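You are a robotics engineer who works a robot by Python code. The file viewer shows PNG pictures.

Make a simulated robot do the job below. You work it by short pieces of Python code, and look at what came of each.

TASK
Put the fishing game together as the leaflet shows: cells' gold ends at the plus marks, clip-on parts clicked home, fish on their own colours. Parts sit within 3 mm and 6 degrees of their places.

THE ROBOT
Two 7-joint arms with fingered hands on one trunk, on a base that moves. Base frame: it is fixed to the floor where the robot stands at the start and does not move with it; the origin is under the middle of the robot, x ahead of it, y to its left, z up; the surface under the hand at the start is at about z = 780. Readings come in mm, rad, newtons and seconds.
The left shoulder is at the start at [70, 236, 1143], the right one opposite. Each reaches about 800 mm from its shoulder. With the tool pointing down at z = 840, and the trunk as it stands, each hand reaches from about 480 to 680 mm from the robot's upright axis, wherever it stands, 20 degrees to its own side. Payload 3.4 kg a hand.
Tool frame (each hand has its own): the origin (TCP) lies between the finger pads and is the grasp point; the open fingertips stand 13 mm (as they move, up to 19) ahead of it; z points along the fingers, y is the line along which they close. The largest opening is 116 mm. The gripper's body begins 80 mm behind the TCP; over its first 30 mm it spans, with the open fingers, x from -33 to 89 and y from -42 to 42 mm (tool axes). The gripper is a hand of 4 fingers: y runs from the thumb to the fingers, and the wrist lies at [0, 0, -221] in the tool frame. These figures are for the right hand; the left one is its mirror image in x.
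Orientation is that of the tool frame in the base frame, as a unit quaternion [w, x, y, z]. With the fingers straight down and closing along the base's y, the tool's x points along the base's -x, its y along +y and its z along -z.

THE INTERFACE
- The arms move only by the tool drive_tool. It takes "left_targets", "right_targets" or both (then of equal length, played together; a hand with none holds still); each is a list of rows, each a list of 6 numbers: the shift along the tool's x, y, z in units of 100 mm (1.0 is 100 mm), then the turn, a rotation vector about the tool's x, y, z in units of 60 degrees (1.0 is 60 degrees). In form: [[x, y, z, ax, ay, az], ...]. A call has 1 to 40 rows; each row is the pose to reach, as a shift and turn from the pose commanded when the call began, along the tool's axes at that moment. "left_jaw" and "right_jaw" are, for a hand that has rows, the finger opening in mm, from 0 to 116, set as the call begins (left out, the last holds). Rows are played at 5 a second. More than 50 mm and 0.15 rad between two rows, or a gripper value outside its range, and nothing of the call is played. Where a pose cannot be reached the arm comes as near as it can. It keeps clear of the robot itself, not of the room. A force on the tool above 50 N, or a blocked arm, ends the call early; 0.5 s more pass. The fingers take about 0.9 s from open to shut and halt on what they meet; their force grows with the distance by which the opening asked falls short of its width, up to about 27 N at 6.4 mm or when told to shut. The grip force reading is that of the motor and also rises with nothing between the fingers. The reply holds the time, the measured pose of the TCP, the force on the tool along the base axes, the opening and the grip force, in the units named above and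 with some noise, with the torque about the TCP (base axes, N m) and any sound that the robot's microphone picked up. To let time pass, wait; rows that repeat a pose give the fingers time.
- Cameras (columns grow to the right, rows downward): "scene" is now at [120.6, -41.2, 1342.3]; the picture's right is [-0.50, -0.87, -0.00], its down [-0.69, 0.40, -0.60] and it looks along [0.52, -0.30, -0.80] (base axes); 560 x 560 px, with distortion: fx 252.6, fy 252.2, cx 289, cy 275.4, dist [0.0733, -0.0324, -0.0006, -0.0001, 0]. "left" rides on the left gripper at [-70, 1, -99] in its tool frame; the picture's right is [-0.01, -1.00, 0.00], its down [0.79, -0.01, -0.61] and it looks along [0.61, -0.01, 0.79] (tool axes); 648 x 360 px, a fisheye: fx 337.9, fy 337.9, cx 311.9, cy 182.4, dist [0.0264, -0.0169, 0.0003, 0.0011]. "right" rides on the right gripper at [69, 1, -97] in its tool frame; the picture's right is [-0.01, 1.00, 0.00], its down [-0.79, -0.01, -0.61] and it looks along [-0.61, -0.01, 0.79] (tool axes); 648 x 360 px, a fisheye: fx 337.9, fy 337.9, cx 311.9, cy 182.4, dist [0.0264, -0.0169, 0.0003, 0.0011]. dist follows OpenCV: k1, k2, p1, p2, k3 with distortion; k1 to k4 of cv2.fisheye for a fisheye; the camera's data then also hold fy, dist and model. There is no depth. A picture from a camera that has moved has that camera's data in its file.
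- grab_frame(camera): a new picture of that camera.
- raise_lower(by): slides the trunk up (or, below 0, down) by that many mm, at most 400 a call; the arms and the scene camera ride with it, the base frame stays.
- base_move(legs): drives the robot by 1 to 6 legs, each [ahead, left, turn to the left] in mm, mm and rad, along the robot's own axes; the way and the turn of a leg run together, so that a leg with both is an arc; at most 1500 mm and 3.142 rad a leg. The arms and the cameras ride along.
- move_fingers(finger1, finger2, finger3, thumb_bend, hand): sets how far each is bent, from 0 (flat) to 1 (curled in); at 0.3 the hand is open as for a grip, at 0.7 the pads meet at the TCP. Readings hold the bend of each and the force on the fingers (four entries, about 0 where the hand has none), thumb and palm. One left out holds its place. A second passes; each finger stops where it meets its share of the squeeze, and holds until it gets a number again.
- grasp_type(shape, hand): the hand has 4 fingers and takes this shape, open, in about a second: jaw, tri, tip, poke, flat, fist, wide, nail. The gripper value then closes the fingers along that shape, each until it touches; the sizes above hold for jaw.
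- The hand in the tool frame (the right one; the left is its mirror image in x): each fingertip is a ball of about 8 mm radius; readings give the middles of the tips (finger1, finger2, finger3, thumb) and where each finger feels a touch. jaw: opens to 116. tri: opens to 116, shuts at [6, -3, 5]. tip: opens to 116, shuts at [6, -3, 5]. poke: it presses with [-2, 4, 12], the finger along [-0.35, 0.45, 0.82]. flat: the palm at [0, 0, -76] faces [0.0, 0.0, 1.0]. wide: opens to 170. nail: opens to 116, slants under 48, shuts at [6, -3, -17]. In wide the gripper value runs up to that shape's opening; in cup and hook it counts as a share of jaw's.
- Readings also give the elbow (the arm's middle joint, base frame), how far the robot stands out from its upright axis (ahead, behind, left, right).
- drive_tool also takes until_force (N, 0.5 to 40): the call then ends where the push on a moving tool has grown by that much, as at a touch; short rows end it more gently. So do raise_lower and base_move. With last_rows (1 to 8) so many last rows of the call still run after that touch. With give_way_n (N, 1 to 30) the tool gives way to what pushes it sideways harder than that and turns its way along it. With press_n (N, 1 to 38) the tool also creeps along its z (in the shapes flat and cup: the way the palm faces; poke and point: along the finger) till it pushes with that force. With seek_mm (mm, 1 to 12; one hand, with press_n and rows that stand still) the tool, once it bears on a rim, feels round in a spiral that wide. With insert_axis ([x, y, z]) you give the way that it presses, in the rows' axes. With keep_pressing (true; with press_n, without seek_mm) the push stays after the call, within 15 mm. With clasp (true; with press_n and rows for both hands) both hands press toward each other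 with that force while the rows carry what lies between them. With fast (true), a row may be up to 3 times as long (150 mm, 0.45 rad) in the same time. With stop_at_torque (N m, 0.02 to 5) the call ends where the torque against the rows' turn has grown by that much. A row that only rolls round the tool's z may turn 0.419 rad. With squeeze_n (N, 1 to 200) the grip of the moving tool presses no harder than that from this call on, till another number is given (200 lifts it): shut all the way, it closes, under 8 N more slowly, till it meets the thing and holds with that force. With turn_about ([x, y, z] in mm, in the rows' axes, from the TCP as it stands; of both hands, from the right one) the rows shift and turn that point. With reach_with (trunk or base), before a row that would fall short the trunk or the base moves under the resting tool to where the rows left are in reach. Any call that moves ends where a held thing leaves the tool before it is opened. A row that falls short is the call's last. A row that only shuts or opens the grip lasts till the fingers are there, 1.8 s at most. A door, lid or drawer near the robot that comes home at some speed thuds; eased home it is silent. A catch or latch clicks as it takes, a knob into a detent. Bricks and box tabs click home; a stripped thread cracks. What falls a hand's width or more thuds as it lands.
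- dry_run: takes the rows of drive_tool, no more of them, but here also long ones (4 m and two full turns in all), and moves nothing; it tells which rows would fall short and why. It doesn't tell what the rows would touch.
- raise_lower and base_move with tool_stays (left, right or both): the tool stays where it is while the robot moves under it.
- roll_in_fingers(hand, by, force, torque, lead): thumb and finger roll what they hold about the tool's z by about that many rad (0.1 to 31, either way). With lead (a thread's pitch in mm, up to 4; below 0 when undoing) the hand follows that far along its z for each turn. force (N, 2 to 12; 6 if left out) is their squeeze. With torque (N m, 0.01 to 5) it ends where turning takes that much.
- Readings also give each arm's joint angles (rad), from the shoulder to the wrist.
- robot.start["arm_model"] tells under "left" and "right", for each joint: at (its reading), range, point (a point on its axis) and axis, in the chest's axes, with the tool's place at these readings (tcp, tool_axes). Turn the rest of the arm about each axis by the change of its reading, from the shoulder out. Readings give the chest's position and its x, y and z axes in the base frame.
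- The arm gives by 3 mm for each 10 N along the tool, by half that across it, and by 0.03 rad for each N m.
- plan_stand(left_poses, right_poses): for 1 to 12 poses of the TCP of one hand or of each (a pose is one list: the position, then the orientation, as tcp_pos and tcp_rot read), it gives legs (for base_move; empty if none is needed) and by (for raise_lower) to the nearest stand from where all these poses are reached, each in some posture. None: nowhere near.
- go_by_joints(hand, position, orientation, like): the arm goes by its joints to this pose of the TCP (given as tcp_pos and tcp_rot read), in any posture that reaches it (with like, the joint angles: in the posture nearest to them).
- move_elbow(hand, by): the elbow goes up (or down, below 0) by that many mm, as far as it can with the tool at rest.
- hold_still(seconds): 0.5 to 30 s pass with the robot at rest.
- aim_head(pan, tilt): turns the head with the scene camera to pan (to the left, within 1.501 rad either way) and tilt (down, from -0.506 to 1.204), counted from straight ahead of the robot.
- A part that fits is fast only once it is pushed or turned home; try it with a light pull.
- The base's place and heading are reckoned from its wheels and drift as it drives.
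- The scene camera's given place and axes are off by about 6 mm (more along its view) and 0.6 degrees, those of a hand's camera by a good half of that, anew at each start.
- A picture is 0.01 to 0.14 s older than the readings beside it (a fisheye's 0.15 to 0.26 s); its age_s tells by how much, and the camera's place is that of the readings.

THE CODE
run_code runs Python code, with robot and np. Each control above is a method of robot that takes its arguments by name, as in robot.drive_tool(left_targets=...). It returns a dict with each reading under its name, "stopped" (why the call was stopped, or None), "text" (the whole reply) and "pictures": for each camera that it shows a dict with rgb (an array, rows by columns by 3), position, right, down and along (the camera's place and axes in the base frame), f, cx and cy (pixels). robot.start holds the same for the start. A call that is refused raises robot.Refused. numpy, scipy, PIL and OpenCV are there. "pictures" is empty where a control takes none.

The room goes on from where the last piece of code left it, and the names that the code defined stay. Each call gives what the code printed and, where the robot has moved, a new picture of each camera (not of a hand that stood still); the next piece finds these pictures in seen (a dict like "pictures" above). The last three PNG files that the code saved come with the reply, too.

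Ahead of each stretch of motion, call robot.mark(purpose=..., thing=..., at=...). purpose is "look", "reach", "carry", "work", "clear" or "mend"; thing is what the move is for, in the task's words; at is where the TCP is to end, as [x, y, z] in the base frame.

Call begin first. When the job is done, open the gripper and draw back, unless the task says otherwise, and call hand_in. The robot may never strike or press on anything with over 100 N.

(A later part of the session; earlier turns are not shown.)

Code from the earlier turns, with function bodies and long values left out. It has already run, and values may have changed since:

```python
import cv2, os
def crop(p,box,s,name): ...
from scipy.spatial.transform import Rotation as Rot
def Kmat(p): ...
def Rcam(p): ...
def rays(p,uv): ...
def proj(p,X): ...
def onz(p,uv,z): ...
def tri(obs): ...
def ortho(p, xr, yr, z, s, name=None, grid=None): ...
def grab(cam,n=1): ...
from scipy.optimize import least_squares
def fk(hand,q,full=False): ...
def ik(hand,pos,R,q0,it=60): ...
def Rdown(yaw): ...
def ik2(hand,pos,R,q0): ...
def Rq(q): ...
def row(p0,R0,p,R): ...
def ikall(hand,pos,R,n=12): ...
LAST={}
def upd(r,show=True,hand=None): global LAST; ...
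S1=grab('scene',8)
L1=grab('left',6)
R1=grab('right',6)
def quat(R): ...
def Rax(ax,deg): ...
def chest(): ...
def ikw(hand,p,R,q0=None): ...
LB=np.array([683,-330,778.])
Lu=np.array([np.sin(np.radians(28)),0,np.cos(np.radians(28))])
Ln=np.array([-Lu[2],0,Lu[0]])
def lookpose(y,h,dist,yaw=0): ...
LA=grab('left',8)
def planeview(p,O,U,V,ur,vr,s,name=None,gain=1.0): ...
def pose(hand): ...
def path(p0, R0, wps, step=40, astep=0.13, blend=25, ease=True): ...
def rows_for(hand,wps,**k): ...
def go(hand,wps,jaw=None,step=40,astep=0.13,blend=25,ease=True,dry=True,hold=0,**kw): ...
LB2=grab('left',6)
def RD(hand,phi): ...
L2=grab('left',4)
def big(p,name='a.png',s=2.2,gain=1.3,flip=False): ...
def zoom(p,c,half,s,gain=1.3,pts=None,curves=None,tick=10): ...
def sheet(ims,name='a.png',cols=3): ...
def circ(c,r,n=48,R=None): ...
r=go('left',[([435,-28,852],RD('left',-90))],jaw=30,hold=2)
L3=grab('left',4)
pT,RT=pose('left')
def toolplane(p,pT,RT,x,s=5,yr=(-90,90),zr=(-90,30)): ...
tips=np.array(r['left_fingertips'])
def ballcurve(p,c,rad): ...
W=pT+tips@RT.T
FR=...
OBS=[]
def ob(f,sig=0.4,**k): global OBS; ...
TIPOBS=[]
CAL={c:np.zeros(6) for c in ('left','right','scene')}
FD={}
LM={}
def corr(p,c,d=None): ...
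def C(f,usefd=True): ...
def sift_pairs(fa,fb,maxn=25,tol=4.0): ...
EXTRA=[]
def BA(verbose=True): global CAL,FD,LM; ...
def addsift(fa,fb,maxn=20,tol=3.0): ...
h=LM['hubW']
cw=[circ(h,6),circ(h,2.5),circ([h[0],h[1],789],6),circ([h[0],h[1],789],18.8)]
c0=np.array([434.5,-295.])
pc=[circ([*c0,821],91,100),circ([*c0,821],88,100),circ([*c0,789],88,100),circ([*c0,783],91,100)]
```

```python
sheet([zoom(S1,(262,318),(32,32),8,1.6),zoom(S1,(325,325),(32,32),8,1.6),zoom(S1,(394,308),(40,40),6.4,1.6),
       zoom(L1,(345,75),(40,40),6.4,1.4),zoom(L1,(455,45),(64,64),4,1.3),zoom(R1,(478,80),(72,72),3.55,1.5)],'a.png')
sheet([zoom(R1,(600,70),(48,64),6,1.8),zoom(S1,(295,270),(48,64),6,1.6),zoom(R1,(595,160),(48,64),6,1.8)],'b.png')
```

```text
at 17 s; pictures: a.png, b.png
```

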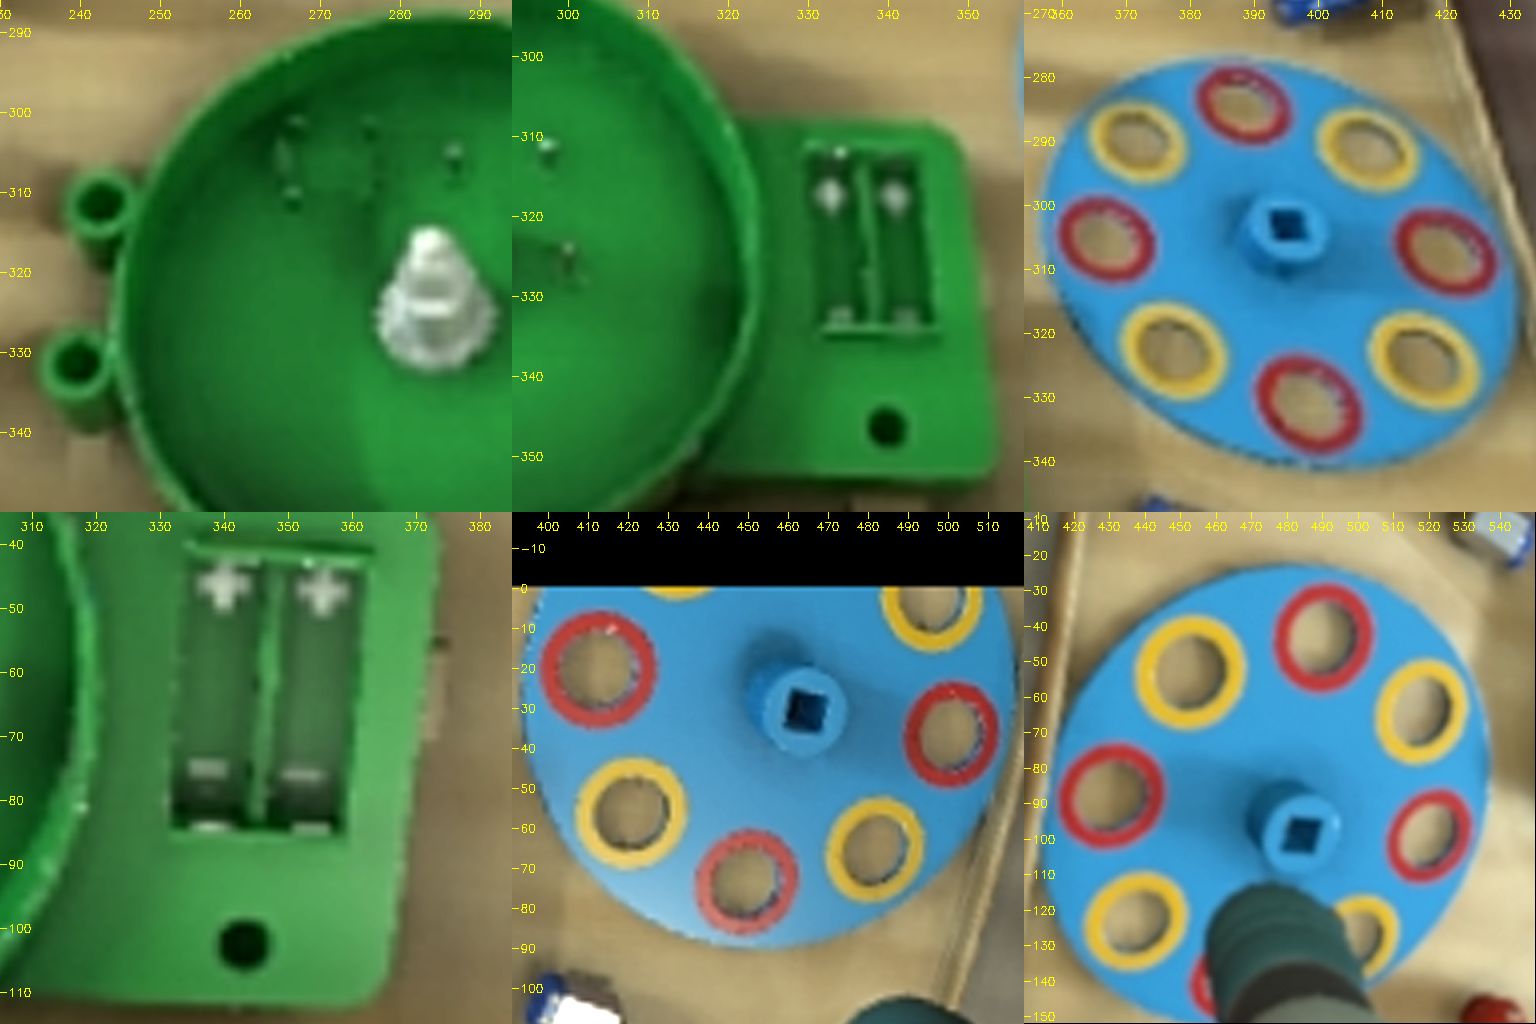

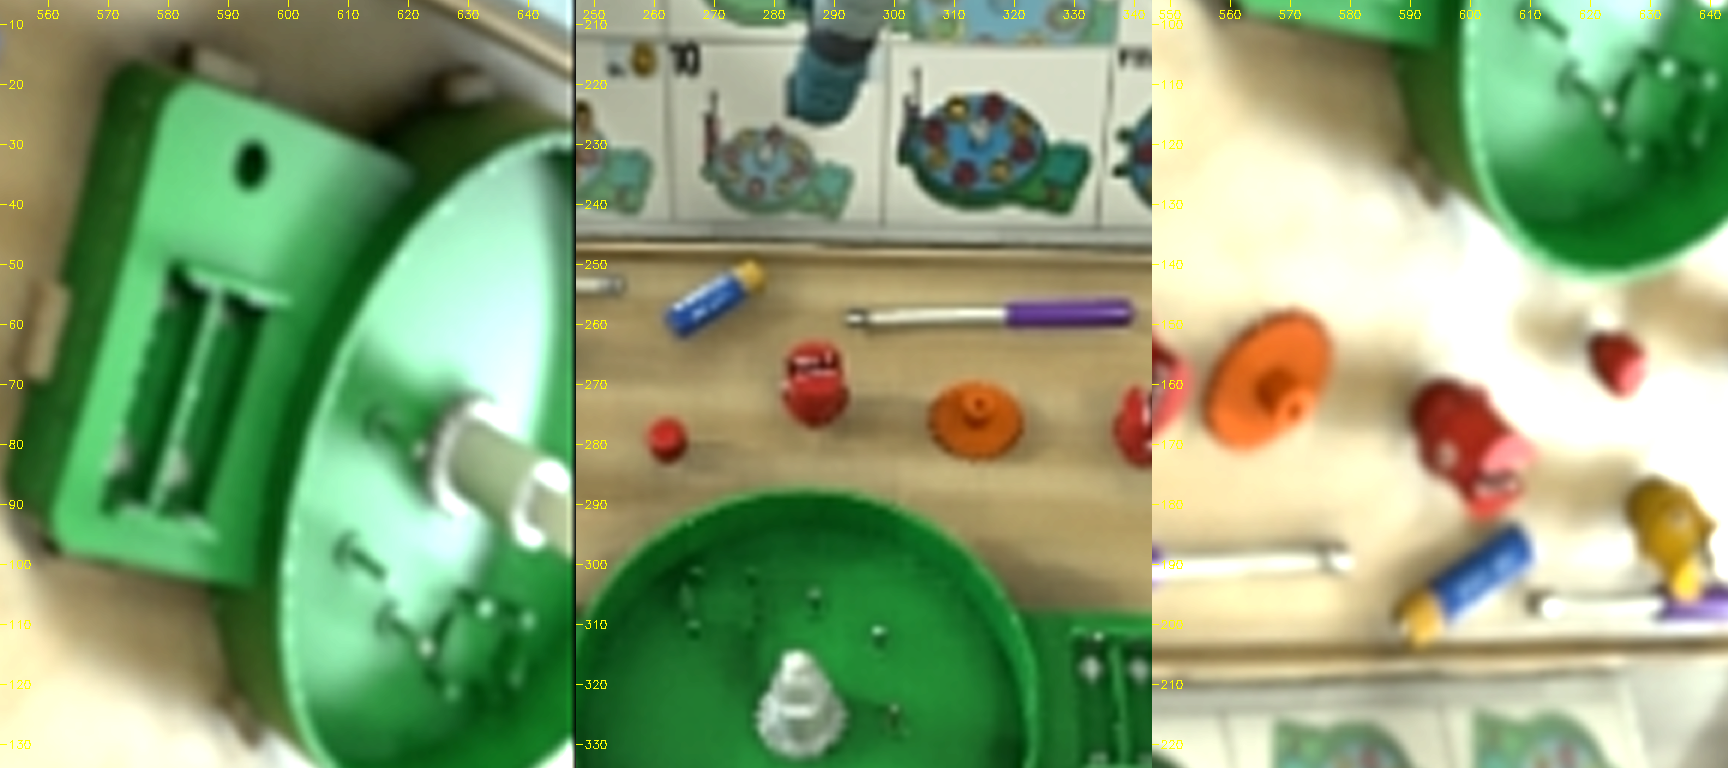

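```python
TILES={}
def zs(items,name='a.png',cols=3,draw=True):
    ims=[];T=[]
    for it in items:
        f,c,half,s=it[:4]; k=it[4] if len(it)>4 else {}
        if len(c)==3: c=proj(C(f),c)[0]
        hx,hy=(half,half) if np.isscalar(half) else half
        ims.append(zoom(C(f),c,half,s,**k)); T.append((f,int(round(c[0]-hx)),int(round(c[1]-hy)),s))
    H=max(i.shape[0] for i in ims); W=max(i.shape[1] for i in ims); TILES[name[0]]=(T,W,H,cols)
    if draw: sheet(ims,name,cols)
def pk(n,X,Y):
    T,W,H,cols=TILES[n]; k=int(Y//H)*cols+int(X//W); f,x0,y0,s=T[k]
    return f,np.array([x0+(X%W)/s,y0+(Y%H)/s])
def obk(n,sig=0.4,**k):
    for lm,v in k.items():
        for XY in (v if isinstance(v,list) else [v]):
            f,uv=pk(n,*XY); ob(f,sig,**{lm:uv})
def pz(n,X,Y,z):
    f,uv=pk(n,X,Y); return onz(C(f),uv,z)[0]
zs([('S1',(262,318),32,8),('S1',(325,325),32,8),('S1',(394,308),40,6.4),('L1',(345,75),40,6.4),('L1',(455,45),64,4),('R1',(478,80),72,3.55)],'a.png',draw=False)
zs([('R1',(600,70),(48,64),6),('S1',(295,270),(48,64),6),('R1',(595,160),(48,64),6)],'b.png',draw=False)
obk('a',HF=(101,203),HN=(78,363),spin=(429,243),pinW=(455,154),pinP=(548,148),pinO=(568,250),btnH=[(887,427),(244,944)],
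    plusL=[(831,194),(223,585)],plusR=[(896,196),(322,590)],dhub=[(1287,225),(805,710),(1301,835)],
    dL=[(1106,240),(598,670),(1429,836)],dNL=[(1173,351),(631,813),(1422,711)],dN=[(1309,405),(747,882),(1324,637)],dNR=[(1425,361),(875,849),(1190,672)],
    dR=[(1445,252),(951,734),(1111,796)],dFR=[(1368,151),(1136,921)])
obk('b',0.6,btnH=(251,165),pinW=(427,648),pinP=(385,574),pinO=(422,451),hubO=[(979,404),(1293,409)])
ob('L1',0.6,pinO=(274.6,61.5))
BA()
```

```text
cost 25.2 n 344
left [ 1.7  -0.27  1.86] [0.11 0.19 0.16]
right [ 1.16  0.61 -8.01] [ 0.01  0.22 -0.02]
scene [ 9.24 -4.52 -7.01] [ 0.15 -0.09  0.08]
L1 17 rms 0.20 worst pinO 0.58 [-0.22  0.06  0.08] [0.   0.07 0.02]
L2 28 rms 0.19 worst _L2L312 0.57 [ 0.47 -0.54 -0.14] [-0.   -0.08  0.03]
L3 24 rms 0.16 worst _L2L312 0.51 [-0.17  0.48 -0.12] [0.09 0.03 0.03]
LA 20 rms 0.25 worst _LALB26 0.53 [ 0.45 -0.1   0.23] [ 0.03 -0.1  -0.09]
LB2 20 rms 0.25 worst _LALB217 0.50 [-0.45  0.1  -0.23] [0.   0.1  0.01]
R1 12 rms 0.32 worst pinP 0.59 [-0.06  0.05  0.12] [0.02 0.   0.02]
S1 19 rms 0.23 worst pinO 0.39 [ 0.01 -0.07  0.06] [ 0.   -0.01 -0.  ]
hubW [435.1  -29.71 801.87] 4
pinW [ 482.8  -300.62  806.02] 4
pinP [ 466.37 -326.23  806.35] 4
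spin [ 434.65 -294.91  847.7 ] 3
HF [ 462.3  -198.9   814.08] 4
HN [ 414.16 -197.49  813.95] 4
hubP [ 368.64 -155.15  802.16] 3
eye [ 429.63 -133.25  818.86] 2
pinO [ 434.25 -331.06  807.01] 3
btnH [ 382.25 -414.5   808.31] 3
plusL [ 452.24 -407.85  802.62] 2
plusR [ 451.74 -426.21  802.26] 2
dhub [ 484.78 -556.14  808.44] 3
dL [ 487.14 -494.55  792.65] 3
dNL [ 442.7  -510.55  792.76] 3
dN [ 422.84 -553.66  792.89] 3
dNR [ 439.04 -597.95  793.16] 3
dR [ 481.72 -617.77  793.09] 3
dFR [ 525.44 -601.48  793.34] 2
hubO [ 574.86 -371.77  803.43] 2
at 17 s; pictures: none, as the robot has not moved
```

```python
ortho(C('S1'),(320,690),(-670,10),805,2.2,'a.png',20)
ortho(C('S1'),(320,690),(-670,10),793,2.2,'b.png',20)
```

```text
at 17 s; pictures: a.png, b.png
```

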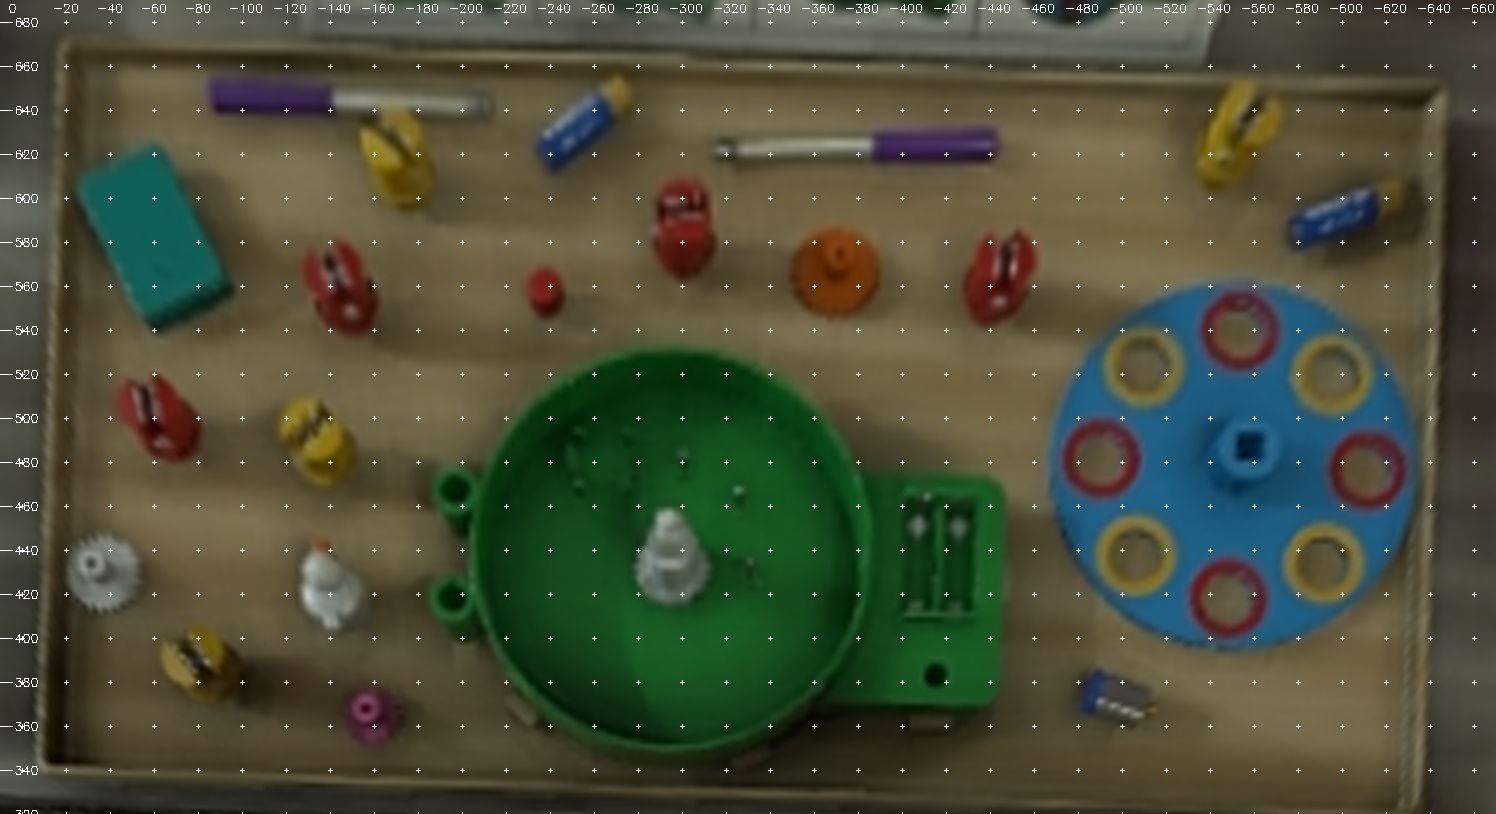

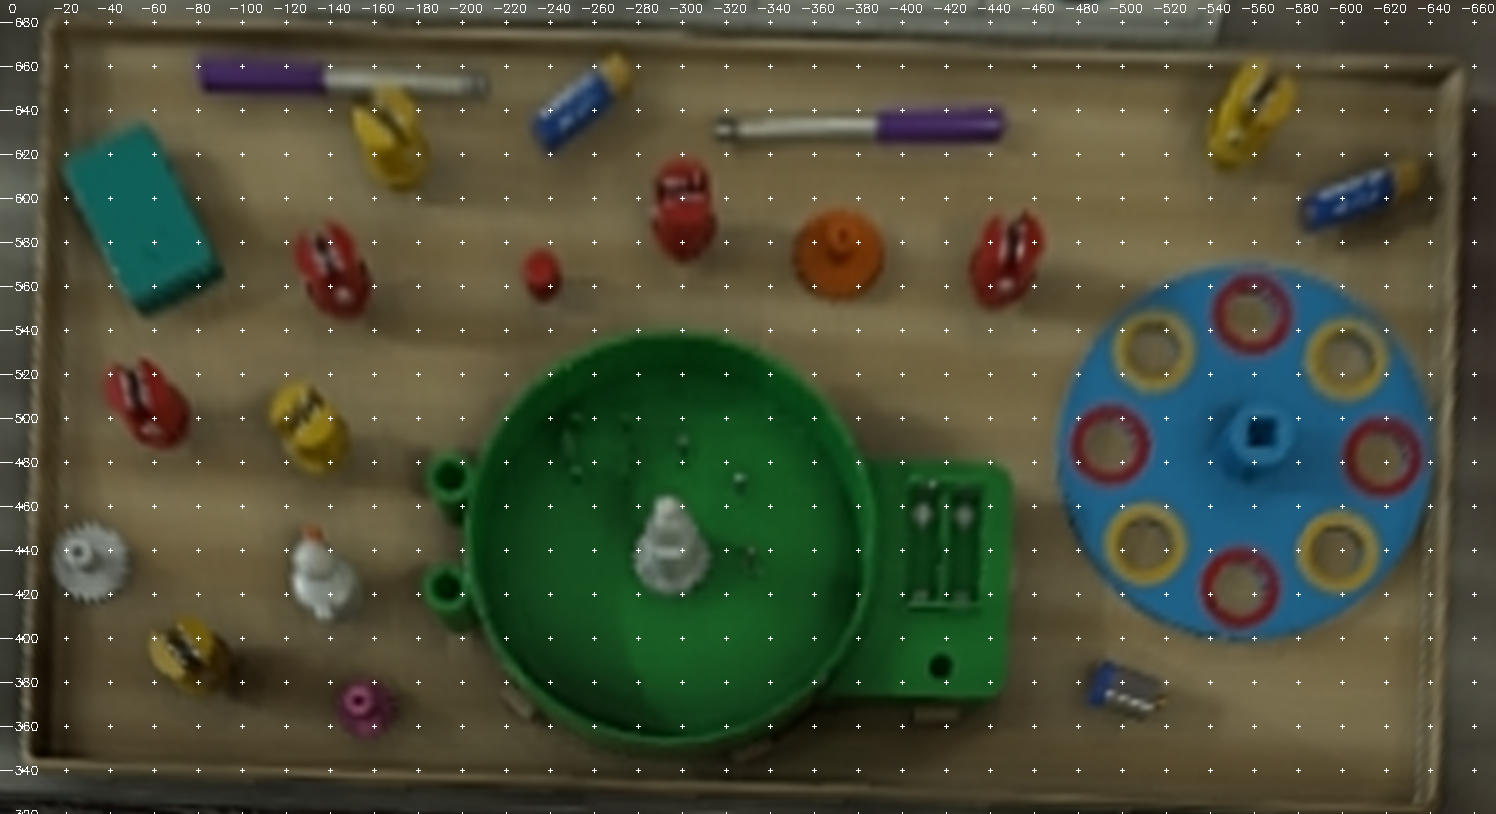

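```python
print('tray corner',tri([(C('L3'),(125,76)),(C('L2'),(156.5,42.5)),(C('L1'),(75,134))]))
ZF=786.5
GC=np.array([434.65,-294.9]); GA=np.degrees(np.arctan2(LM['HF'][1]-LM['HN'][1],LM['HF'][0]-LM['HN'][0])); print('game yaw',GA)
def sd_cyl(P,c,r,z0,z1,ri=None):
    rr=np.hypot(P[:,0]-c[0],P[:,1]-c[1]); dr=rr-r if ri is None else np.maximum(rr-r,ri-rr)
    dz=np.maximum(z0-P[:,2],P[:,2]-z1)
    return np.hypot(np.maximum(dr,0),np.maximum(dz,0))+np.minimum(np.maximum(dr,dz),0)
def sd_box(P,c,half,R):
    q=np.abs((P-np.array(c))@R)-np.array(half); return np.linalg.norm(np.maximum(q,0),axis=1)+np.minimum(q.max(1),0)
def sd_cap(P,a,b,r):
    a=np.array(a,float);b=np.array(b,float); t=np.clip((P-a)@(b-a)/((b-a)@(b-a)),0,1); return np.linalg.norm(P-a-t[:,None]*(b-a),axis=1)-r
Rz=lambda d:Rax([0,0,1],d)
def G(x,y,z=0): return np.r_[GC,0]+Rz(GA)@np.array([x,y,z],float)
def cyl(c,r,z1,z0=ZF,ri=None): return lambda P:sd_cyl(P,c,r,z0,z1,ri)
def box(c,half,R): return lambda P:sd_box(P,c,half,R)
def cap(a,b,r): return lambda P:sd_cap(P,a,b,r)
def wall(a,b,z1=801):
    a=np.array(a,float);b=np.array(b,float); d=b-a
    return box([*(a+b)/2,(z1+780)/2],[np.linalg.norm(d)/2+2,2.5,(z1-780)/2],Rz(np.degrees(np.arctan2(d[1],d[0]))))
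SC={'floor':lambda P:P[:,2]-ZF,'wallL':wall((341,-7),(676,-17)),'wallN':wall((341,-7),(323,-640)),'wallF':wall((676,-17),(658,-651)),'wallR':wall((323,-640),(658,-651)),
 'rim':cyl(GC,88.5,819,ri=84.5),'pfloor':cyl(GC,88,790),'sgear':cyl(GC,17,796),'sp1':cyl(GC,10.5,822),'sp2':cyl(GC,8,839),'sp3':cyl(GC,4.5,848),
 'pinW':cyl(LM['pinW'],2,807),'pinP':cyl(LM['pinP'],2,807),'pinO':cyl(LM['pinO'],2,807),'clips':box([484,-263,796],[14,14,7],Rz(GA)),
 'HF':cyl(LM['HF'],11,814),'HN':cyl(LM['HN'],11,814),'deck':box([424,-415,797],[52,33,11.5],Rz(GA)),
 'gearW':cyl(LM['hubW'],18,791),'gearP':cyl(LM['hubP'],14,802),'gearO':cyl(LM['hubO'],21,803),'duck':cyl((424,-138),17,828),'button':cyl((562,-237),8,803),
 'cover':box([585,-58,793],[37,22,8],Rz(27)),'cellA':cap((629,-238,794),(657,-270,794),7.5),'cellB':cap((592,-587,794),(608,-629,794),7.5),
 'motor':box([377,-501,794],[10,17,8],Rz(-15)),'disc':cyl((485,-556),85,793),'dhub':cyl((485,-556),14,809),
 'rodA':cap((656,-86,793),(652,-208,793),7),'rodB':cap((634,-441,793),(631,-318,793),7),
 'leaflet':box(LB+Lu*150-Ln*3,[3,212,150],np.stack([Ln,np.cross(Lu,Ln),Lu],1)),
 'shirts':box([500,180,800],[140,112,35],Rz(-2)),'bin':box([780,-930,830],[270,190,90],Rz(0)),'ltray':box([880,160,795],[235,135,22],Rz(-2))}
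FISH={'yA':(388,-82),'rA':(500,-63),'yB':(489,-135),'rB':(559,-145),'yC':(617,-171),'rC':(586,-301),'rD':(564,-444),'yD':(627,-552)}
for k,v in FISH.items(): SC[k]=cyl(v,14.5,830)
def hand_spheres(hand,w,w2=None,pair=None):
    S=[];sg=-1 if hand=='left' else 1
    for x in (-19,19):
        ww=w if (w2 is None or x==pair) else w2
        yt=(ww+16.5)/2; I=lambda a:np.interp(yt,[8,14,23,66,95],a)
        tip=np.array([yt,5.]); dip=np.array([I([18,23,31,64,88]),I([-7,-8,-9,-10,-20])]); pip=np.array([I([39,42,46,59,68]),I([-32,-33,-36,-42,-48])]); mcp=np.array([28,-82.])
        for s in (-1,1):
            for a,b,r0,r1,n,tag in ((tip,dip,8,8.3,4,'tip'),(dip,pip,8.8,10.5,6,'mid'),(pip,mcp,12,12.5,7,'prox')):
                for t in np.linspace(0,1,n): c=a+(b-a)*t; S.append((x,s*c[0],c[1],r0+(r1-r0)*t,tag+('N' if x*sg>0 else 'F')))
    for x in np.linspace(-25,25,5):
        for y in np.linspace(-34,34,6): S.append((x,y,-84,8,'palm'))
    for x in np.linspace(35,81,5):
        for y in (-22,0,22): S.append((sg*x,y,-88,9,'cam')); S.append((sg*x,y,-115,14,'cam'))
    for z in (-110,-140,-170): S.append((0,0,z,46,'body'))
    S.append((0,0,-221,62,'wrist'))
    return np.array([s[:3] for s in S]),np.array([s[3] for s in S]),[s[4] for s in S]
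def clear(hand,p,R,w,skip=(),n=3,w2=None,pair=None):
    c,rr,tags=hand_spheres(hand,w,w2,pair); P=p+c@R.T; out=[]
    for k,f in SC.items():
        if k in skip: continue
        d=f(P)-rr; i=d.argmin(); out.append((round(float(d[i]),1),k,tags[i]))
    return sorted(out)[:n]
def Rgrip(hand,phi,tilt=0,roll=0):
    # phi: where the camera looks; tilt>0 lifts the camera side (fingers lean away from... the far pair is lowest); roll about the look direction
    return Rz(phi)@Rax([1,0,0],roll)@Rax([0,1,0],tilt)@RD(hand,0)
def pinch(hand,pair): return np.array([(19 if pair=='N' else -19)*(-1 if hand=='left' else 1),0,5.]) if pair in 'NF' else np.array([0,0,5.])
def tcp_for(hand,X,R,pair): return np.array(X,float)-R@pinch(hand,pair)
R=Rgrip('left',0,20); print(R@pinch('left','N'),R@pinch('left','F'))
def scan(hand,X,pair,tilts,w,skip,phis=range(-150,151,15),q0=None):
    for tilt in tilts:
        for phi in phis:
            R=Rgrip(hand,phi,tilt); p=tcp_for(hand,X,R,pair); cl=clear(hand,p,R,w,skip,2)
            if cl[0][0]>0:
                q,ep,er,mg=ikw(hand,p,R,q0 if q0 is not None else [1.3,.6,-1.5,1.7,1.3,-1.45,-.5+np.radians(phi)])
                print(pair,'tilt',tilt,'phi',phi,cl,'ik %.2f'%mg if ep<1 else 'no ik')
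print('pick'); scan('left',[435.1,-29.7,799.3],'F',(0,20),20,('gearW','floor')); scan('left',[435.1,-29.7,799.3],'N',(0,-20),20,('gearW','floor'))
print('place'); scan('left',[*LM['pinW'][:2],803],'F',(0,20),20,('pinW','pfloor')); scan('left',[*LM['pinW'][:2],803],'N',(0,-20),20,('pinW','pfloor'))
```

```text
tray corner (array([343.13,  -4.91, 796.97]), [0.19, 0.28, 0.15])
game yaw -1.679369398899489
[-19.56   0.     1.8 ] [ 16.14  -0.   -11.2 ]
pick
F tilt 0 phi -105 [(2.0, 'wallL', 'tipN'), (7.0, 'rA', 'proxF')] ik 0.33
F tilt 0 phi -90 [(7.1, 'wallL', 'tipN'), (14.4, 'rA', 'proxF')] ik 0.31
F tilt 0 phi -75 [(0.3, 'wallL', 'tipN'), (16.1, 'yA', 'proxF')] ik 0.29
F tilt 0 phi 75 [(0.8, 'yA', 'midN'), (4.7, 'wallL', 'tipF')] ik 0.28
F tilt 20 phi -120 [(0.7, 'wallL', 'tipF'), (8.2, 'rA', 'proxF')] ik 0.21
F tilt 20 phi -105 [(2.4, 'rA', 'proxF'), (5.2, 'wallL', 'tipF')] ik 0.26
F tilt 20 phi -90 [(3.7, 'rA', 'proxF'), (8.8, 'wallL', 'tipF')] ik 0.32
F tilt 20 phi -75 [(3.9, 'yA', 'proxF'), (4.1, 'wallL', 'tipF')] ik 0.37
F tilt 20 phi 75 [(3.0, 'wallL', 'tipF'), (7.8, 'yA', 'tipN')] ik 0.42
F tilt 20 phi 90 [(4.9, 'yA', 'midN'), (7.0, 'wallL', 'tipF')] ik 0.36
F tilt 20 phi 105 [(1.9, 'wallL', 'tipF'), (4.4, 'yA', 'midN')] ik 0.30
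N tilt 0 phi -105 [(0.8, 'yA', 'midF'), (4.7, 'wallL', 'tipN')] ik 0.28
N tilt 0 phi 75 [(2.0, 'wallL', 'tipF'), (7.0, 'rA', 'proxN')] ik 0.33
N tilt 0 phi 90 [(7.1, 'wallL', 'tipF'), (14.4, 'rA', 'proxN')] ik 0.31
N tilt 0 phi 105 [(0.3, 'wallL', 'tipF'), (16.1, 'yA', 'proxN')] ik 0.29
N tilt -20 phi -105 [(3.0, 'wallL', 'tipN'), (7.8, 'yA', 'tipF')] ik 0.24
N tilt -20 phi -90 [(4.9, 'yA', 'midF'), (7.0, 'wallL', 'tipN')] ik 0.36
N tilt -20 phi -75 [(1.9, 'wallL', 'tipN'), (4.4, 'yA', 'midF')] ik 0.30
N tilt -20 phi 60 [(0.7, 'wallL', 'tipN'), (8.2, 'rA', 'proxN')] ik 0.21
N tilt -20 phi 75 [(2.4, 'rA', 'proxN'), (5.2, 'wallL', 'tipN')] ik 0.26
N tilt -20 phi 90 [(3.7, 'rA', 'proxN'), (8.8, 'wallL', 'tipN')] ik 0.32
N tilt -20 phi 105 [(3.9, 'yA', 'proxN'), (4.1, 'wallL', 'tipN')] ik 0.36
place
at 17 s; pictures: none, as the robot has not moved
```

```python
SC.update({'wallL':wall((343,-5),(678,-15),798),'wallN':wall((343,-5),(325,-640),798),'wallF':wall((678,-15),(660,-651),798),'wallR':wall((325,-640),(660,-651),798)})
def best(hand,X,w,skip,pairs='FN',tilts=(0,10,20,30,40),phis=range(-150,151,10),rolls=(0,),n=12,w2=None):
    out=[]
    for pair in pairs:
        for t in tilts:
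            for phi in phis:
                for ro in rolls:
                    tilt=t if pair!='N' else -t
                    R=Rgrip(hand,phi,tilt,ro); p=tcp_for(hand,X,R,pair); cl=clear(hand,p,R,w,skip,2,w2,(pinch(hand,pair)[0]))
                    out.append((cl[0][0],pair,tilt,phi,ro,cl,p,R))
    out.sort(key=lambda o:-o[0]); k=0
    for o in out:
        q,ep,er,mg=ikw(hand,o[6],o[7],[1.3,.6,-1.5,1.7,1.3,-1.45,-.5+np.radians(o[3])])
        print(o[1],'tilt',o[2],'phi',o[3],'roll',o[4],o[5],'ik %.2f'%mg if ep<1 else 'no ik'); k+=1
        if k>=n: break
for pin in ('pinW','pinP','pinO'):
    print(pin); best('left',[*LM[pin][:2],803],17,(pin,'pfloor'),n=10)
```

```text
pinW
F tilt 0 phi 60 roll 0 [(-0.7, 'sp2', 'proxN'), (-0.4, 'rim', 'midF')] ik 0.57
N tilt 0 phi -120 roll 0 [(-0.7, 'sp2', 'proxF'), (-0.4, 'rim', 'midN')] ik 0.60
F tilt 10 phi -80 roll 0 [(-1.7, 'rim', 'midF'), (-1.4, 'clips', 'tipN')] ik 0.49
N tilt -10 phi 100 roll 0 [(-1.7, 'rim', 'midN'), (-1.4, 'clips', 'tipF')] ik 0.49
F tilt 10 phi 70 roll 0 [(-1.8, 'rim', 'midF'), (-1.5, 'sp2', 'proxF')] ik 0.65
N tilt -10 phi -110 roll 0 [(-1.8, 'rim', 'midN'), (-1.5, 'sp2', 'proxN')] ik 0.67
F tilt 0 phi -10 roll 0 [(-2.0, 'clips', 'tipF'), (-1.0, 'sgear', 'tipN')] ik 0.57
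F tilt 10 phi -10 roll 0 [(-2.0, 'clips', 'tipF'), (-0.7, 'sp1', 'tipN')] ik 0.53
F tilt 20 phi -10 roll 0 [(-2.0, 'clips', 'tipF'), (0.4, 'sp1', 'tipN')] ik 0.46
F tilt 40 phi 150 roll 0 [(-2.1, 'clips', 'tipF'), (-0.7, 'pinP', 'tipF')] ik 0.36
pinP
F tilt 40 phi -40 roll 0 [(1.1, 'rim', 'midF'), (2.4, 'pinW', 'tipF')] ik 0.02
N tilt -40 phi 140 roll 0 [(1.1, 'rim', 'midN'), (2.4, 'pinW', 'tipN')] ik 0.02
F tilt 40 phi -50 roll 0 [(1.0, 'rim', 'midF'), (2.8, 'sp1', 'tipN')] ik 0.00
N tilt -40 phi 130 roll 0 [(1.0, 'rim', 'midN'), (2.8, 'sp1', 'tipF')] ik 0.00
F tilt 40 phi 150 roll 0 [(0.8, 'pinW', 'tipF'), (3.0, 'rim', 'tipN')] ik 0.37
N tilt -40 phi -30 roll 0 [(0.8, 'pinW', 'tipN'), (3.0, 'rim', 'tipF')] ik 0.37
N tilt -40 phi -20 roll 0 [(0.7, 'sp3', 'proxN'), (1.5, 'sp2', 'proxN')] ik 0.41
F tilt 0 phi 20 roll 0 [(-0.5, 'sp2', 'proxN'), (1.4, 'sp1', 'midN')] ik 0.57
F tilt 0 phi -110 roll 0 [(-0.8, 'sp2', 'proxF'), (1.3, 'sp1', 'midF')] ik 0.59
N tilt 0 phi 70 roll 0 [(-0.8, 'sp2', 'proxN'), (1.3, 'sp1', 'midN')] ik 0.57
pinO
F tilt 40 phi 110 roll 0 [(5.2, 'pinP', 'tipF'), (6.3, 'sp2', 'proxF')] ik 0.36
N tilt -40 phi -70 roll 0 [(5.2, 'pinP', 'tipN'), (6.3, 'sp2', 'proxN')] ik 0.36
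F tilt 30 phi 110 roll 0 [(3.9, 'rim', 'tipN'), (4.7, 'pinP', 'tipF')] ik 0.43
N tilt -30 phi -70 roll 0 [(3.9, 'rim', 'tipF'), (4.7, 'pinP', 'tipN')] ik 0.43
F tilt 30 phi 60 roll 0 [(3.8, 'rim', 'tipN'), (4.2, 'sp3', 'proxF')] ik 0.73
N tilt -30 phi -120 roll 0 [(3.8, 'rim', 'tipF'), (4.2, 'sp3', 'proxN')] ik 0.56
F tilt 30 phi 120 roll 0 [(3.6, 'sp3', 'proxF'), (3.8, 'rim', 'tipN')] ik 0.40
N tilt -30 phi -60 roll 0 [(3.6, 'sp3', 'proxN'), (3.8, 'rim', 'tipF')] ik 0.40
F tilt 40 phi 100 roll 0 [(2.1, 'pinP', 'tipF'), (8.5, 'floor', 'tipF')] ik 0.42
N tilt -40 phi -80 roll 0 [(2.1, 'pinP', 'tipN'), (8.0, 'rim', 'cam')] ik 0.42
at 17 s; pictures: none, as the robot has not moved
```

```python
ob('L1',0.6,cFR=(225,13),cNR=(226,32.5),cNL=(208,33.3),cFL=(207,13.5)); ob('L2',0.6,cFR=(359,304.7),cNR=(337,304),cNL=(339,293))
for n in ('cFR','cNR','cNL'): print(n,tri([(C(o[0]),o[2]) for o in OBS if o[1]==n]))
print(onz(C('L1'),(207,13.5),802),onz(C('L1'),[(203.7,19),(204,29)],802))
del SC['clips']
for k,v in {'cFR':(497.5,-274),'cNR':(473.5,-274.7),'cNL':(474,-252.5),'cFL':(498,-252)}.items(): SC[k]=box([*v,796],[1.5,2.7,7],Rz(GA))
SC['cstop']=box([486,-247.5,796],[7,1.5,7],Rz(GA))
def search(hand,X,w,skip,pairs='F',tilts=(0,10,20,30),phis=range(-150,151,10),w2s=(12,29,45),n=10):
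    out=[]
    for pair in pairs:
        for t in tilts:
            for phi in phis:
                for w2 in w2s:
                    tilt=t if pair!='N' else -t
                    R=Rgrip(hand,phi,tilt); p=tcp_for(hand,X,R,pair); cl=clear(hand,p,R,w,skip,2,w2,(pinch(hand,pair)[0]))
                    out.append((cl[0][0],pair,tilt,phi,w2,cl,p,R))
    out.sort(key=lambda o:-o[0])
    for o in out[:n]:
        q,ep,er,mg=ikw(hand,o[6],o[7],[1.3,.6,-1.5,1.7,1.3,-1.45,-.5+np.radians(o[3])])
        print(o[1],'tilt',o[2],'phi',o[3],'w2',o[4],o[5],'ik %.2f'%mg if ep<1 else 'no ik')
print('W'); search('left',[*LM['pinW'][:2],805],17,('pinW','pfloor'),tilts=(0,10,15,20))
SC['hW']=cyl(LM['pinW'],6,806)
print('P'); search('left',[*LM['pinP'][:2],807],17,('pinP','pfloor'))
SC['hP']=cyl(LM['pinP'],6,806)
print('O'); search('left',[*LM['pinO'][:2],807],17,('pinO','pfloor'))
del SC['hW'],SC['hP']
```

```text
cFR (array([ 495.02, -275.54,  800.32]), [0.07, 0.07])
cNR (array([ 471.13, -274.59,  799.48]), [0.03, 0.03])
cNL (array([ 471.73, -252.59,  799.85]), [0.09, 0.09])
[[ 496.4  -254.46  802.  ]] [[ 490.14 -249.8   802.  ]
 [ 477.94 -248.88  802.  ]]
W
F tilt 10 phi -10 w2 29 [(3.9, 'cFR', 'tipF'), (4.3, 'sp1', 'tipN')] ik 0.53
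F tilt 15 phi -10 w2 29 [(3.6, 'cFR', 'tipF'), (4.7, 'sp1', 'tipN')] ik 0.50
F tilt 20 phi -10 w2 29 [(3.3, 'cFR', 'tipF'), (4.8, 'cNR', 'tipF')] ik 0.46
F tilt 20 phi -10 w2 45 [(3.3, 'cFR', 'tipF'), (4.8, 'cNR', 'tipF')] ik 0.46
F tilt 15 phi -10 w2 45 [(2.9, 'pinO', 'tipN'), (3.6, 'cFR', 'tipF')] ik 0.50
F tilt 0 phi -10 w2 29 [(2.6, 'sgear', 'tipN'), (3.6, 'pinO', 'tipN')] ik 0.57
F tilt 15 phi 0 w2 45 [(2.4, 'cNR', 'tipF'), (4.6, 'pinO', 'tipN')] ik 0.52
F tilt 20 phi 0 w2 29 [(2.4, 'cNR', 'tipF'), (2.6, 'sp1', 'tipN')] ik 0.48
F tilt 20 phi 0 w2 45 [(2.4, 'cNR', 'tipF'), (5.7, 'cFR', 'tipF')] ik 0.48
F tilt 0 phi -20 w2 45 [(2.2, 'pinP', 'tipF'), (2.2, 'sgear', 'tipN')] ik 0.57
P
F tilt 30 phi -60 w2 45 [(3.4, 'hW', 'tipF'), (3.7, 'sp1', 'tipN')] ik 0.19
F tilt 20 phi -60 w2 45 [(1.8, 'sp1', 'tipN'), (3.4, 'hW', 'tipF')] ik 0.36
F tilt 20 phi -50 w2 29 [(1.3, 'hW', 'tipF'), (2.0, 'sp1', 'tipN')] ik 0.38
F tilt 20 phi -50 w2 45 [(1.3, 'hW', 'tipF'), (4.7, 'pinW', 'tipF')] ik 0.38
F tilt 30 phi -50 w2 29 [(1.3, 'hW', 'tipF'), (4.0, 'sp1', 'tipN')] ik 0.22
F tilt 30 phi -50 w2 45 [(1.3, 'hW', 'tipF'), (5.1, 'pinW', 'tipF')] ik 0.22
F tilt 10 phi -60 w2 45 [(1.2, 'sp1', 'tipN'), (2.6, 'cNR', 'tipN')] ik 0.49
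F tilt 10 phi -50 w2 29 [(1.2, 'hW', 'tipF'), (1.4, 'sp1', 'tipN')] ik 0.49
F tilt 10 phi -50 w2 45 [(1.2, 'hW', 'tipF'), (4.2, 'cNR', 'tipN')] ik 0.49
F tilt 0 phi 20 w2 29 [(1.1, 'sp2', 'midF'), (1.3, 'sp1', 'midN')] ik 0.56
O
F tilt 30 phi 60 w2 12 [(5.1, 'hP', 'tipF'), (5.4, 'sp1', 'midF')] ik 0.73
F tilt 30 phi 120 w2 12 [(4.0, 'hP', 'tipF'), (4.7, 'sp1', 'midF')] ik 0.39
F tilt 30 phi -100 w2 45 [(3.5, 'hP', 'tipF'), (7.1, 'sp1', 'tipN')] ik 0.18
F tilt 20 phi -100 w2 45 [(3.4, 'hP', 'tipF'), (6.4, 'sp1', 'tipN')] ik 0.34
F tilt 30 phi 60 w2 29 [(2.9, 'rim', 'tipN'), (5.1, 'hP', 'tipF')] ik 0.73
F tilt 30 phi 120 w2 29 [(2.9, 'rim', 'tipN'), (4.0, 'hP', 'tipF')] ik 0.39
F tilt 20 phi 50 w2 12 [(2.8, 'rim', 'tipN'), (3.1, 'sp1', 'midF')] ik 0.68
F tilt 30 phi 70 w2 12 [(2.7, 'hP', 'tipF'), (4.9, 'pinP', 'midF')] ik 0.65
F tilt 30 phi 70 w2 29 [(2.7, 'hP', 'tipF'), (3.4, 'rim', 'tipN')] ik 0.65
F tilt 20 phi 130 w2 12 [(2.4, 'sp1', 'midF'), (2.9, 'rim', 'tipN')] ik 0.50
at 17 s; pictures: none, as the robot has not moved
```

```python
for k,v in {'cFR':(495,-275.5),'cNR':(471.1,-274.6),'cNL':(471.7,-252.6),'cFL':(495.8,-253.3)}.items(): SC[k]=box([*v,795],[1.5,2.7,5.5],Rz(GA))
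SC['cstop']=box([484,-248.5,795],[7,1.5,6],Rz(GA))
NF=[0]
def snap(hand,n=3,name=None):
    p=grab(hand,n); NF[0]+=1; f=name or '%s%d'%(hand[0],NF[0]); p['tcp']=pose(hand); p['tips']=np.array(LAST[hand+'_fingertips']); FR[f]=(hand,p); return f
def pin_w(hand,pair):
    p,R=pose(hand); return p+R@pinch(hand,pair)
Rw=Rgrip('left',-90,12)
X=np.r_[LM['hubW'][:2],814]
print(clear('left',tcp_for('left',np.r_[X[:2],798.5],Rw,'F'),Rw,18,('gearW','floor')))
r=go('left',[(tcp_for('left',X,Rw,'F'),Rw)],jaw=18,step=25,squeeze_n=16)
f=snap('left'); print(f,pin_w('left','F'),r['left_fingertips'],r['left_bend'])
def tipcurves(f):
    p=FR[f][1]; pT,RT=p['tcp']; return [ballcurve(C(f),pT+RT@t,8) for t in p['tips']]
zs([(f,LM['hubW'],(100,70),7,dict(curves=[circ(LM['hubW'],6),circ(LM['hubW'],2.5),circ(LM['hubW']-[0,0,11],18)]+tipcurves(f)))])
```

```text
[(6.8, 'wallL', 'tipN'), (7.8, 'rA', 'proxF'), (18.6, 'yA', 'proxF')]
left pos [435.9 -13.1 823.9] q [0.073, -0.703, 0.704, 0.073] F [0.0, 0.4, -1.1] w 17.1 gf 0.0
  rows 4 t 18.0 err [ 0.8  -0.94  1.06] [-0.15  0.01 -0.08] q [1.26, 1.22, -1.614, 2.25, 1.171, -1.559, -2.066]
l1 [435.87 -30.67 815.11] [[-19.4, 16.8, 4.1], [18.8, 16.8, 3.7], [19.3, -15.9, 5.2], [-19.2, -17.0, 5.3]] [0.64, 0.64, 0.64, 0.64]
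at 18 s; pictures: scene, left, a.png
```

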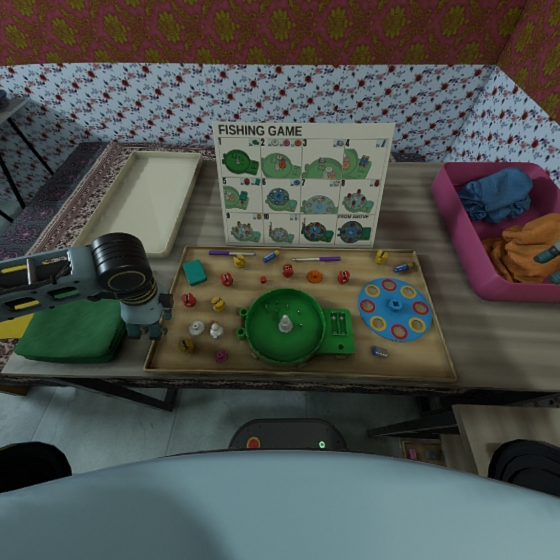

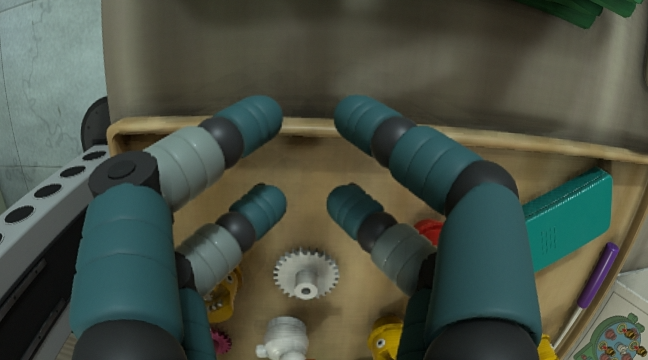

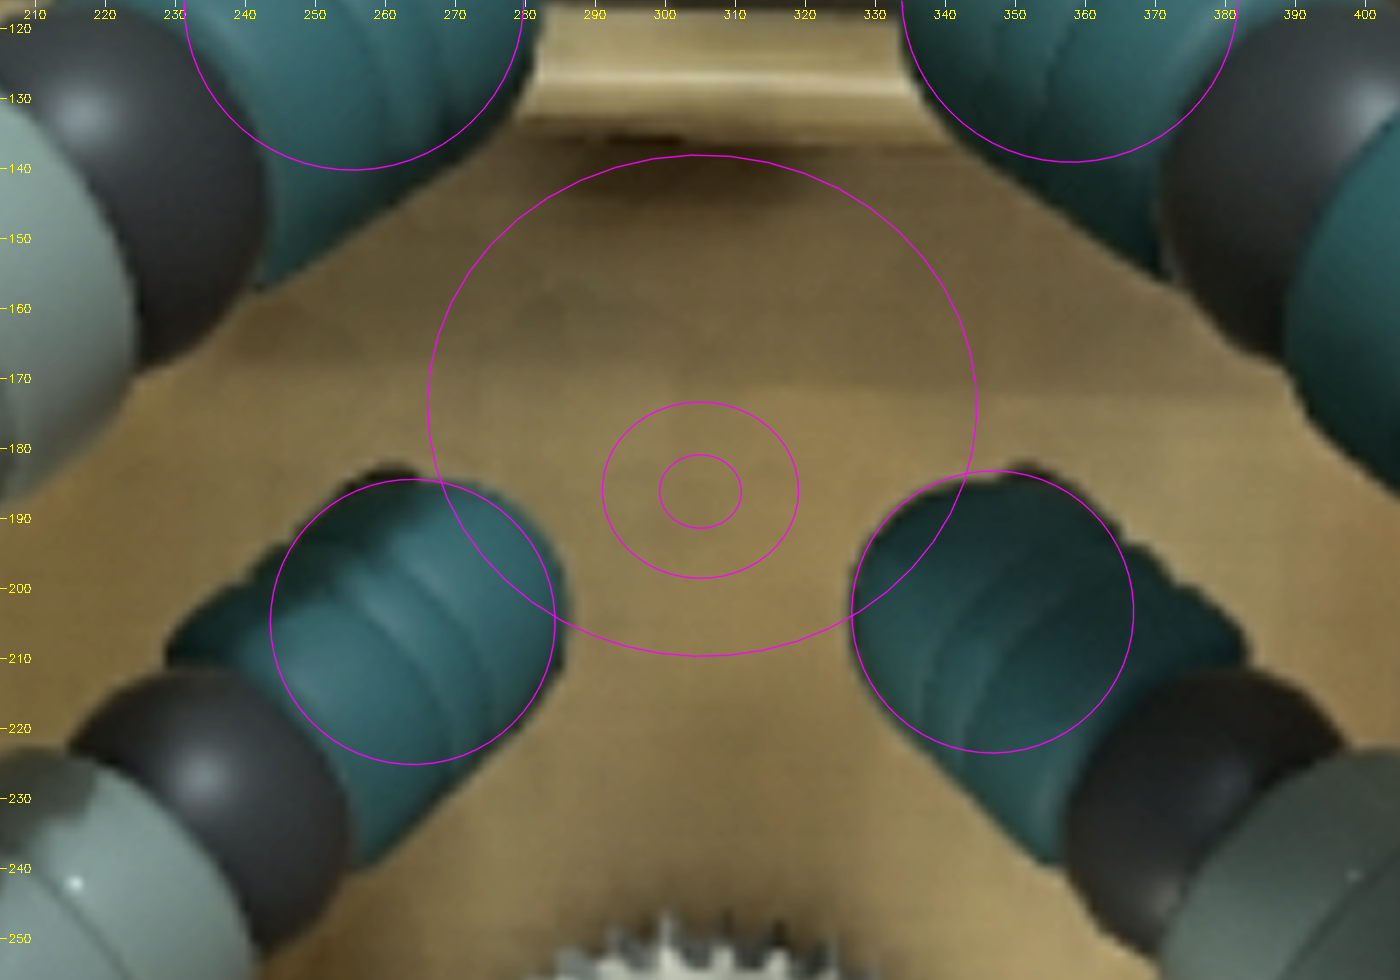

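```python
print(r['text'])
S3=grab('scene',6); FR['S3']=('scene',S3)
ortho(C('S3'),(320,690),(-670,10),793,2.2,'a.png',20)
zs([(f,(306,280),(60,50),7),('S3',(198,327),(30,25),14)],'b.png')
```

```text
t: 18.0
left_tcp_pos: [435.9, -13.1, 823.9]
left_tcp_rot: [0.073, -0.703, 0.704, 0.073]
left_wrist_force: [0.0, 0.4, -1.1]
left_ft_torque: [0.0, 0.0, 0.01]
left_gripper_width: 17.1
left_grasp_force: 0.0
left_shape: tip
left_bend: [0.64, 0.64, 0.64, 0.64]
left_finger forces: [0.1, 0.1, 0.0, 0.0, 0.0, 0.0]
left_fingertips: [[-19.4, 16.8, 4.1], [18.8, 16.8, 3.7], [19.3, -15.9, 5.2], [-19.2, -17.0, 5.3]]
left_joint angles: [1.26, 1.22, -1.614, 2.25, 1.171, -1.559, -2.066]
left_elbow: [264.6, 186.7, 1105.6]
right_tcp_pos: [424.6, -752.1, 1034.3]
right_tcp_rot: [-0.001, 0.002, 1.0, 0.001]
right_wrist_force: [-0.4, 0.8, 0.0]
right_ft_torque: [0.01, 0.0, -0.04]
right_gripper_width: 115.9
right_grasp_force: 0.1
right_shape: jaw
right_bend: [0.3, 0.3, 0.3, 0.3]
right_finger forces: [0.0, 0.1, 0.0, 0.1, 0.1, 0.1]
right_fingertips: [[18.7, 66.0, 5.6], [-18.8, 66.3, 5.0], [-19.1, -65.8, 5.5], [18.9, -65.9, 4.7]]
right_joint angles: [-0.559, 1.438, 0.991, 1.955, 1.628, -2.011, -1.269]
right_elbow: [152.8, -805.7, 1126.7]
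left joints allow a turn about the tool's z of: [0.873, -5.061]
trunk travel left (down, up): [-650.0, 290.0]
robot x, y, heading: [77.5, -297.6, -0.005]
stands out: [411.0, 263.0, 546.0, 570.0]
chest position: [79.8, -294.6, 1144.9]
chest axes: [[1.0, -0.0042, -0.0017], [0.0042, 1.0, 0.0005], [0.0017, -0.0005, 1.0]]
head pan, tilt: [0.0, 0.979]
at 18 s; pictures: a.png, b.png
```

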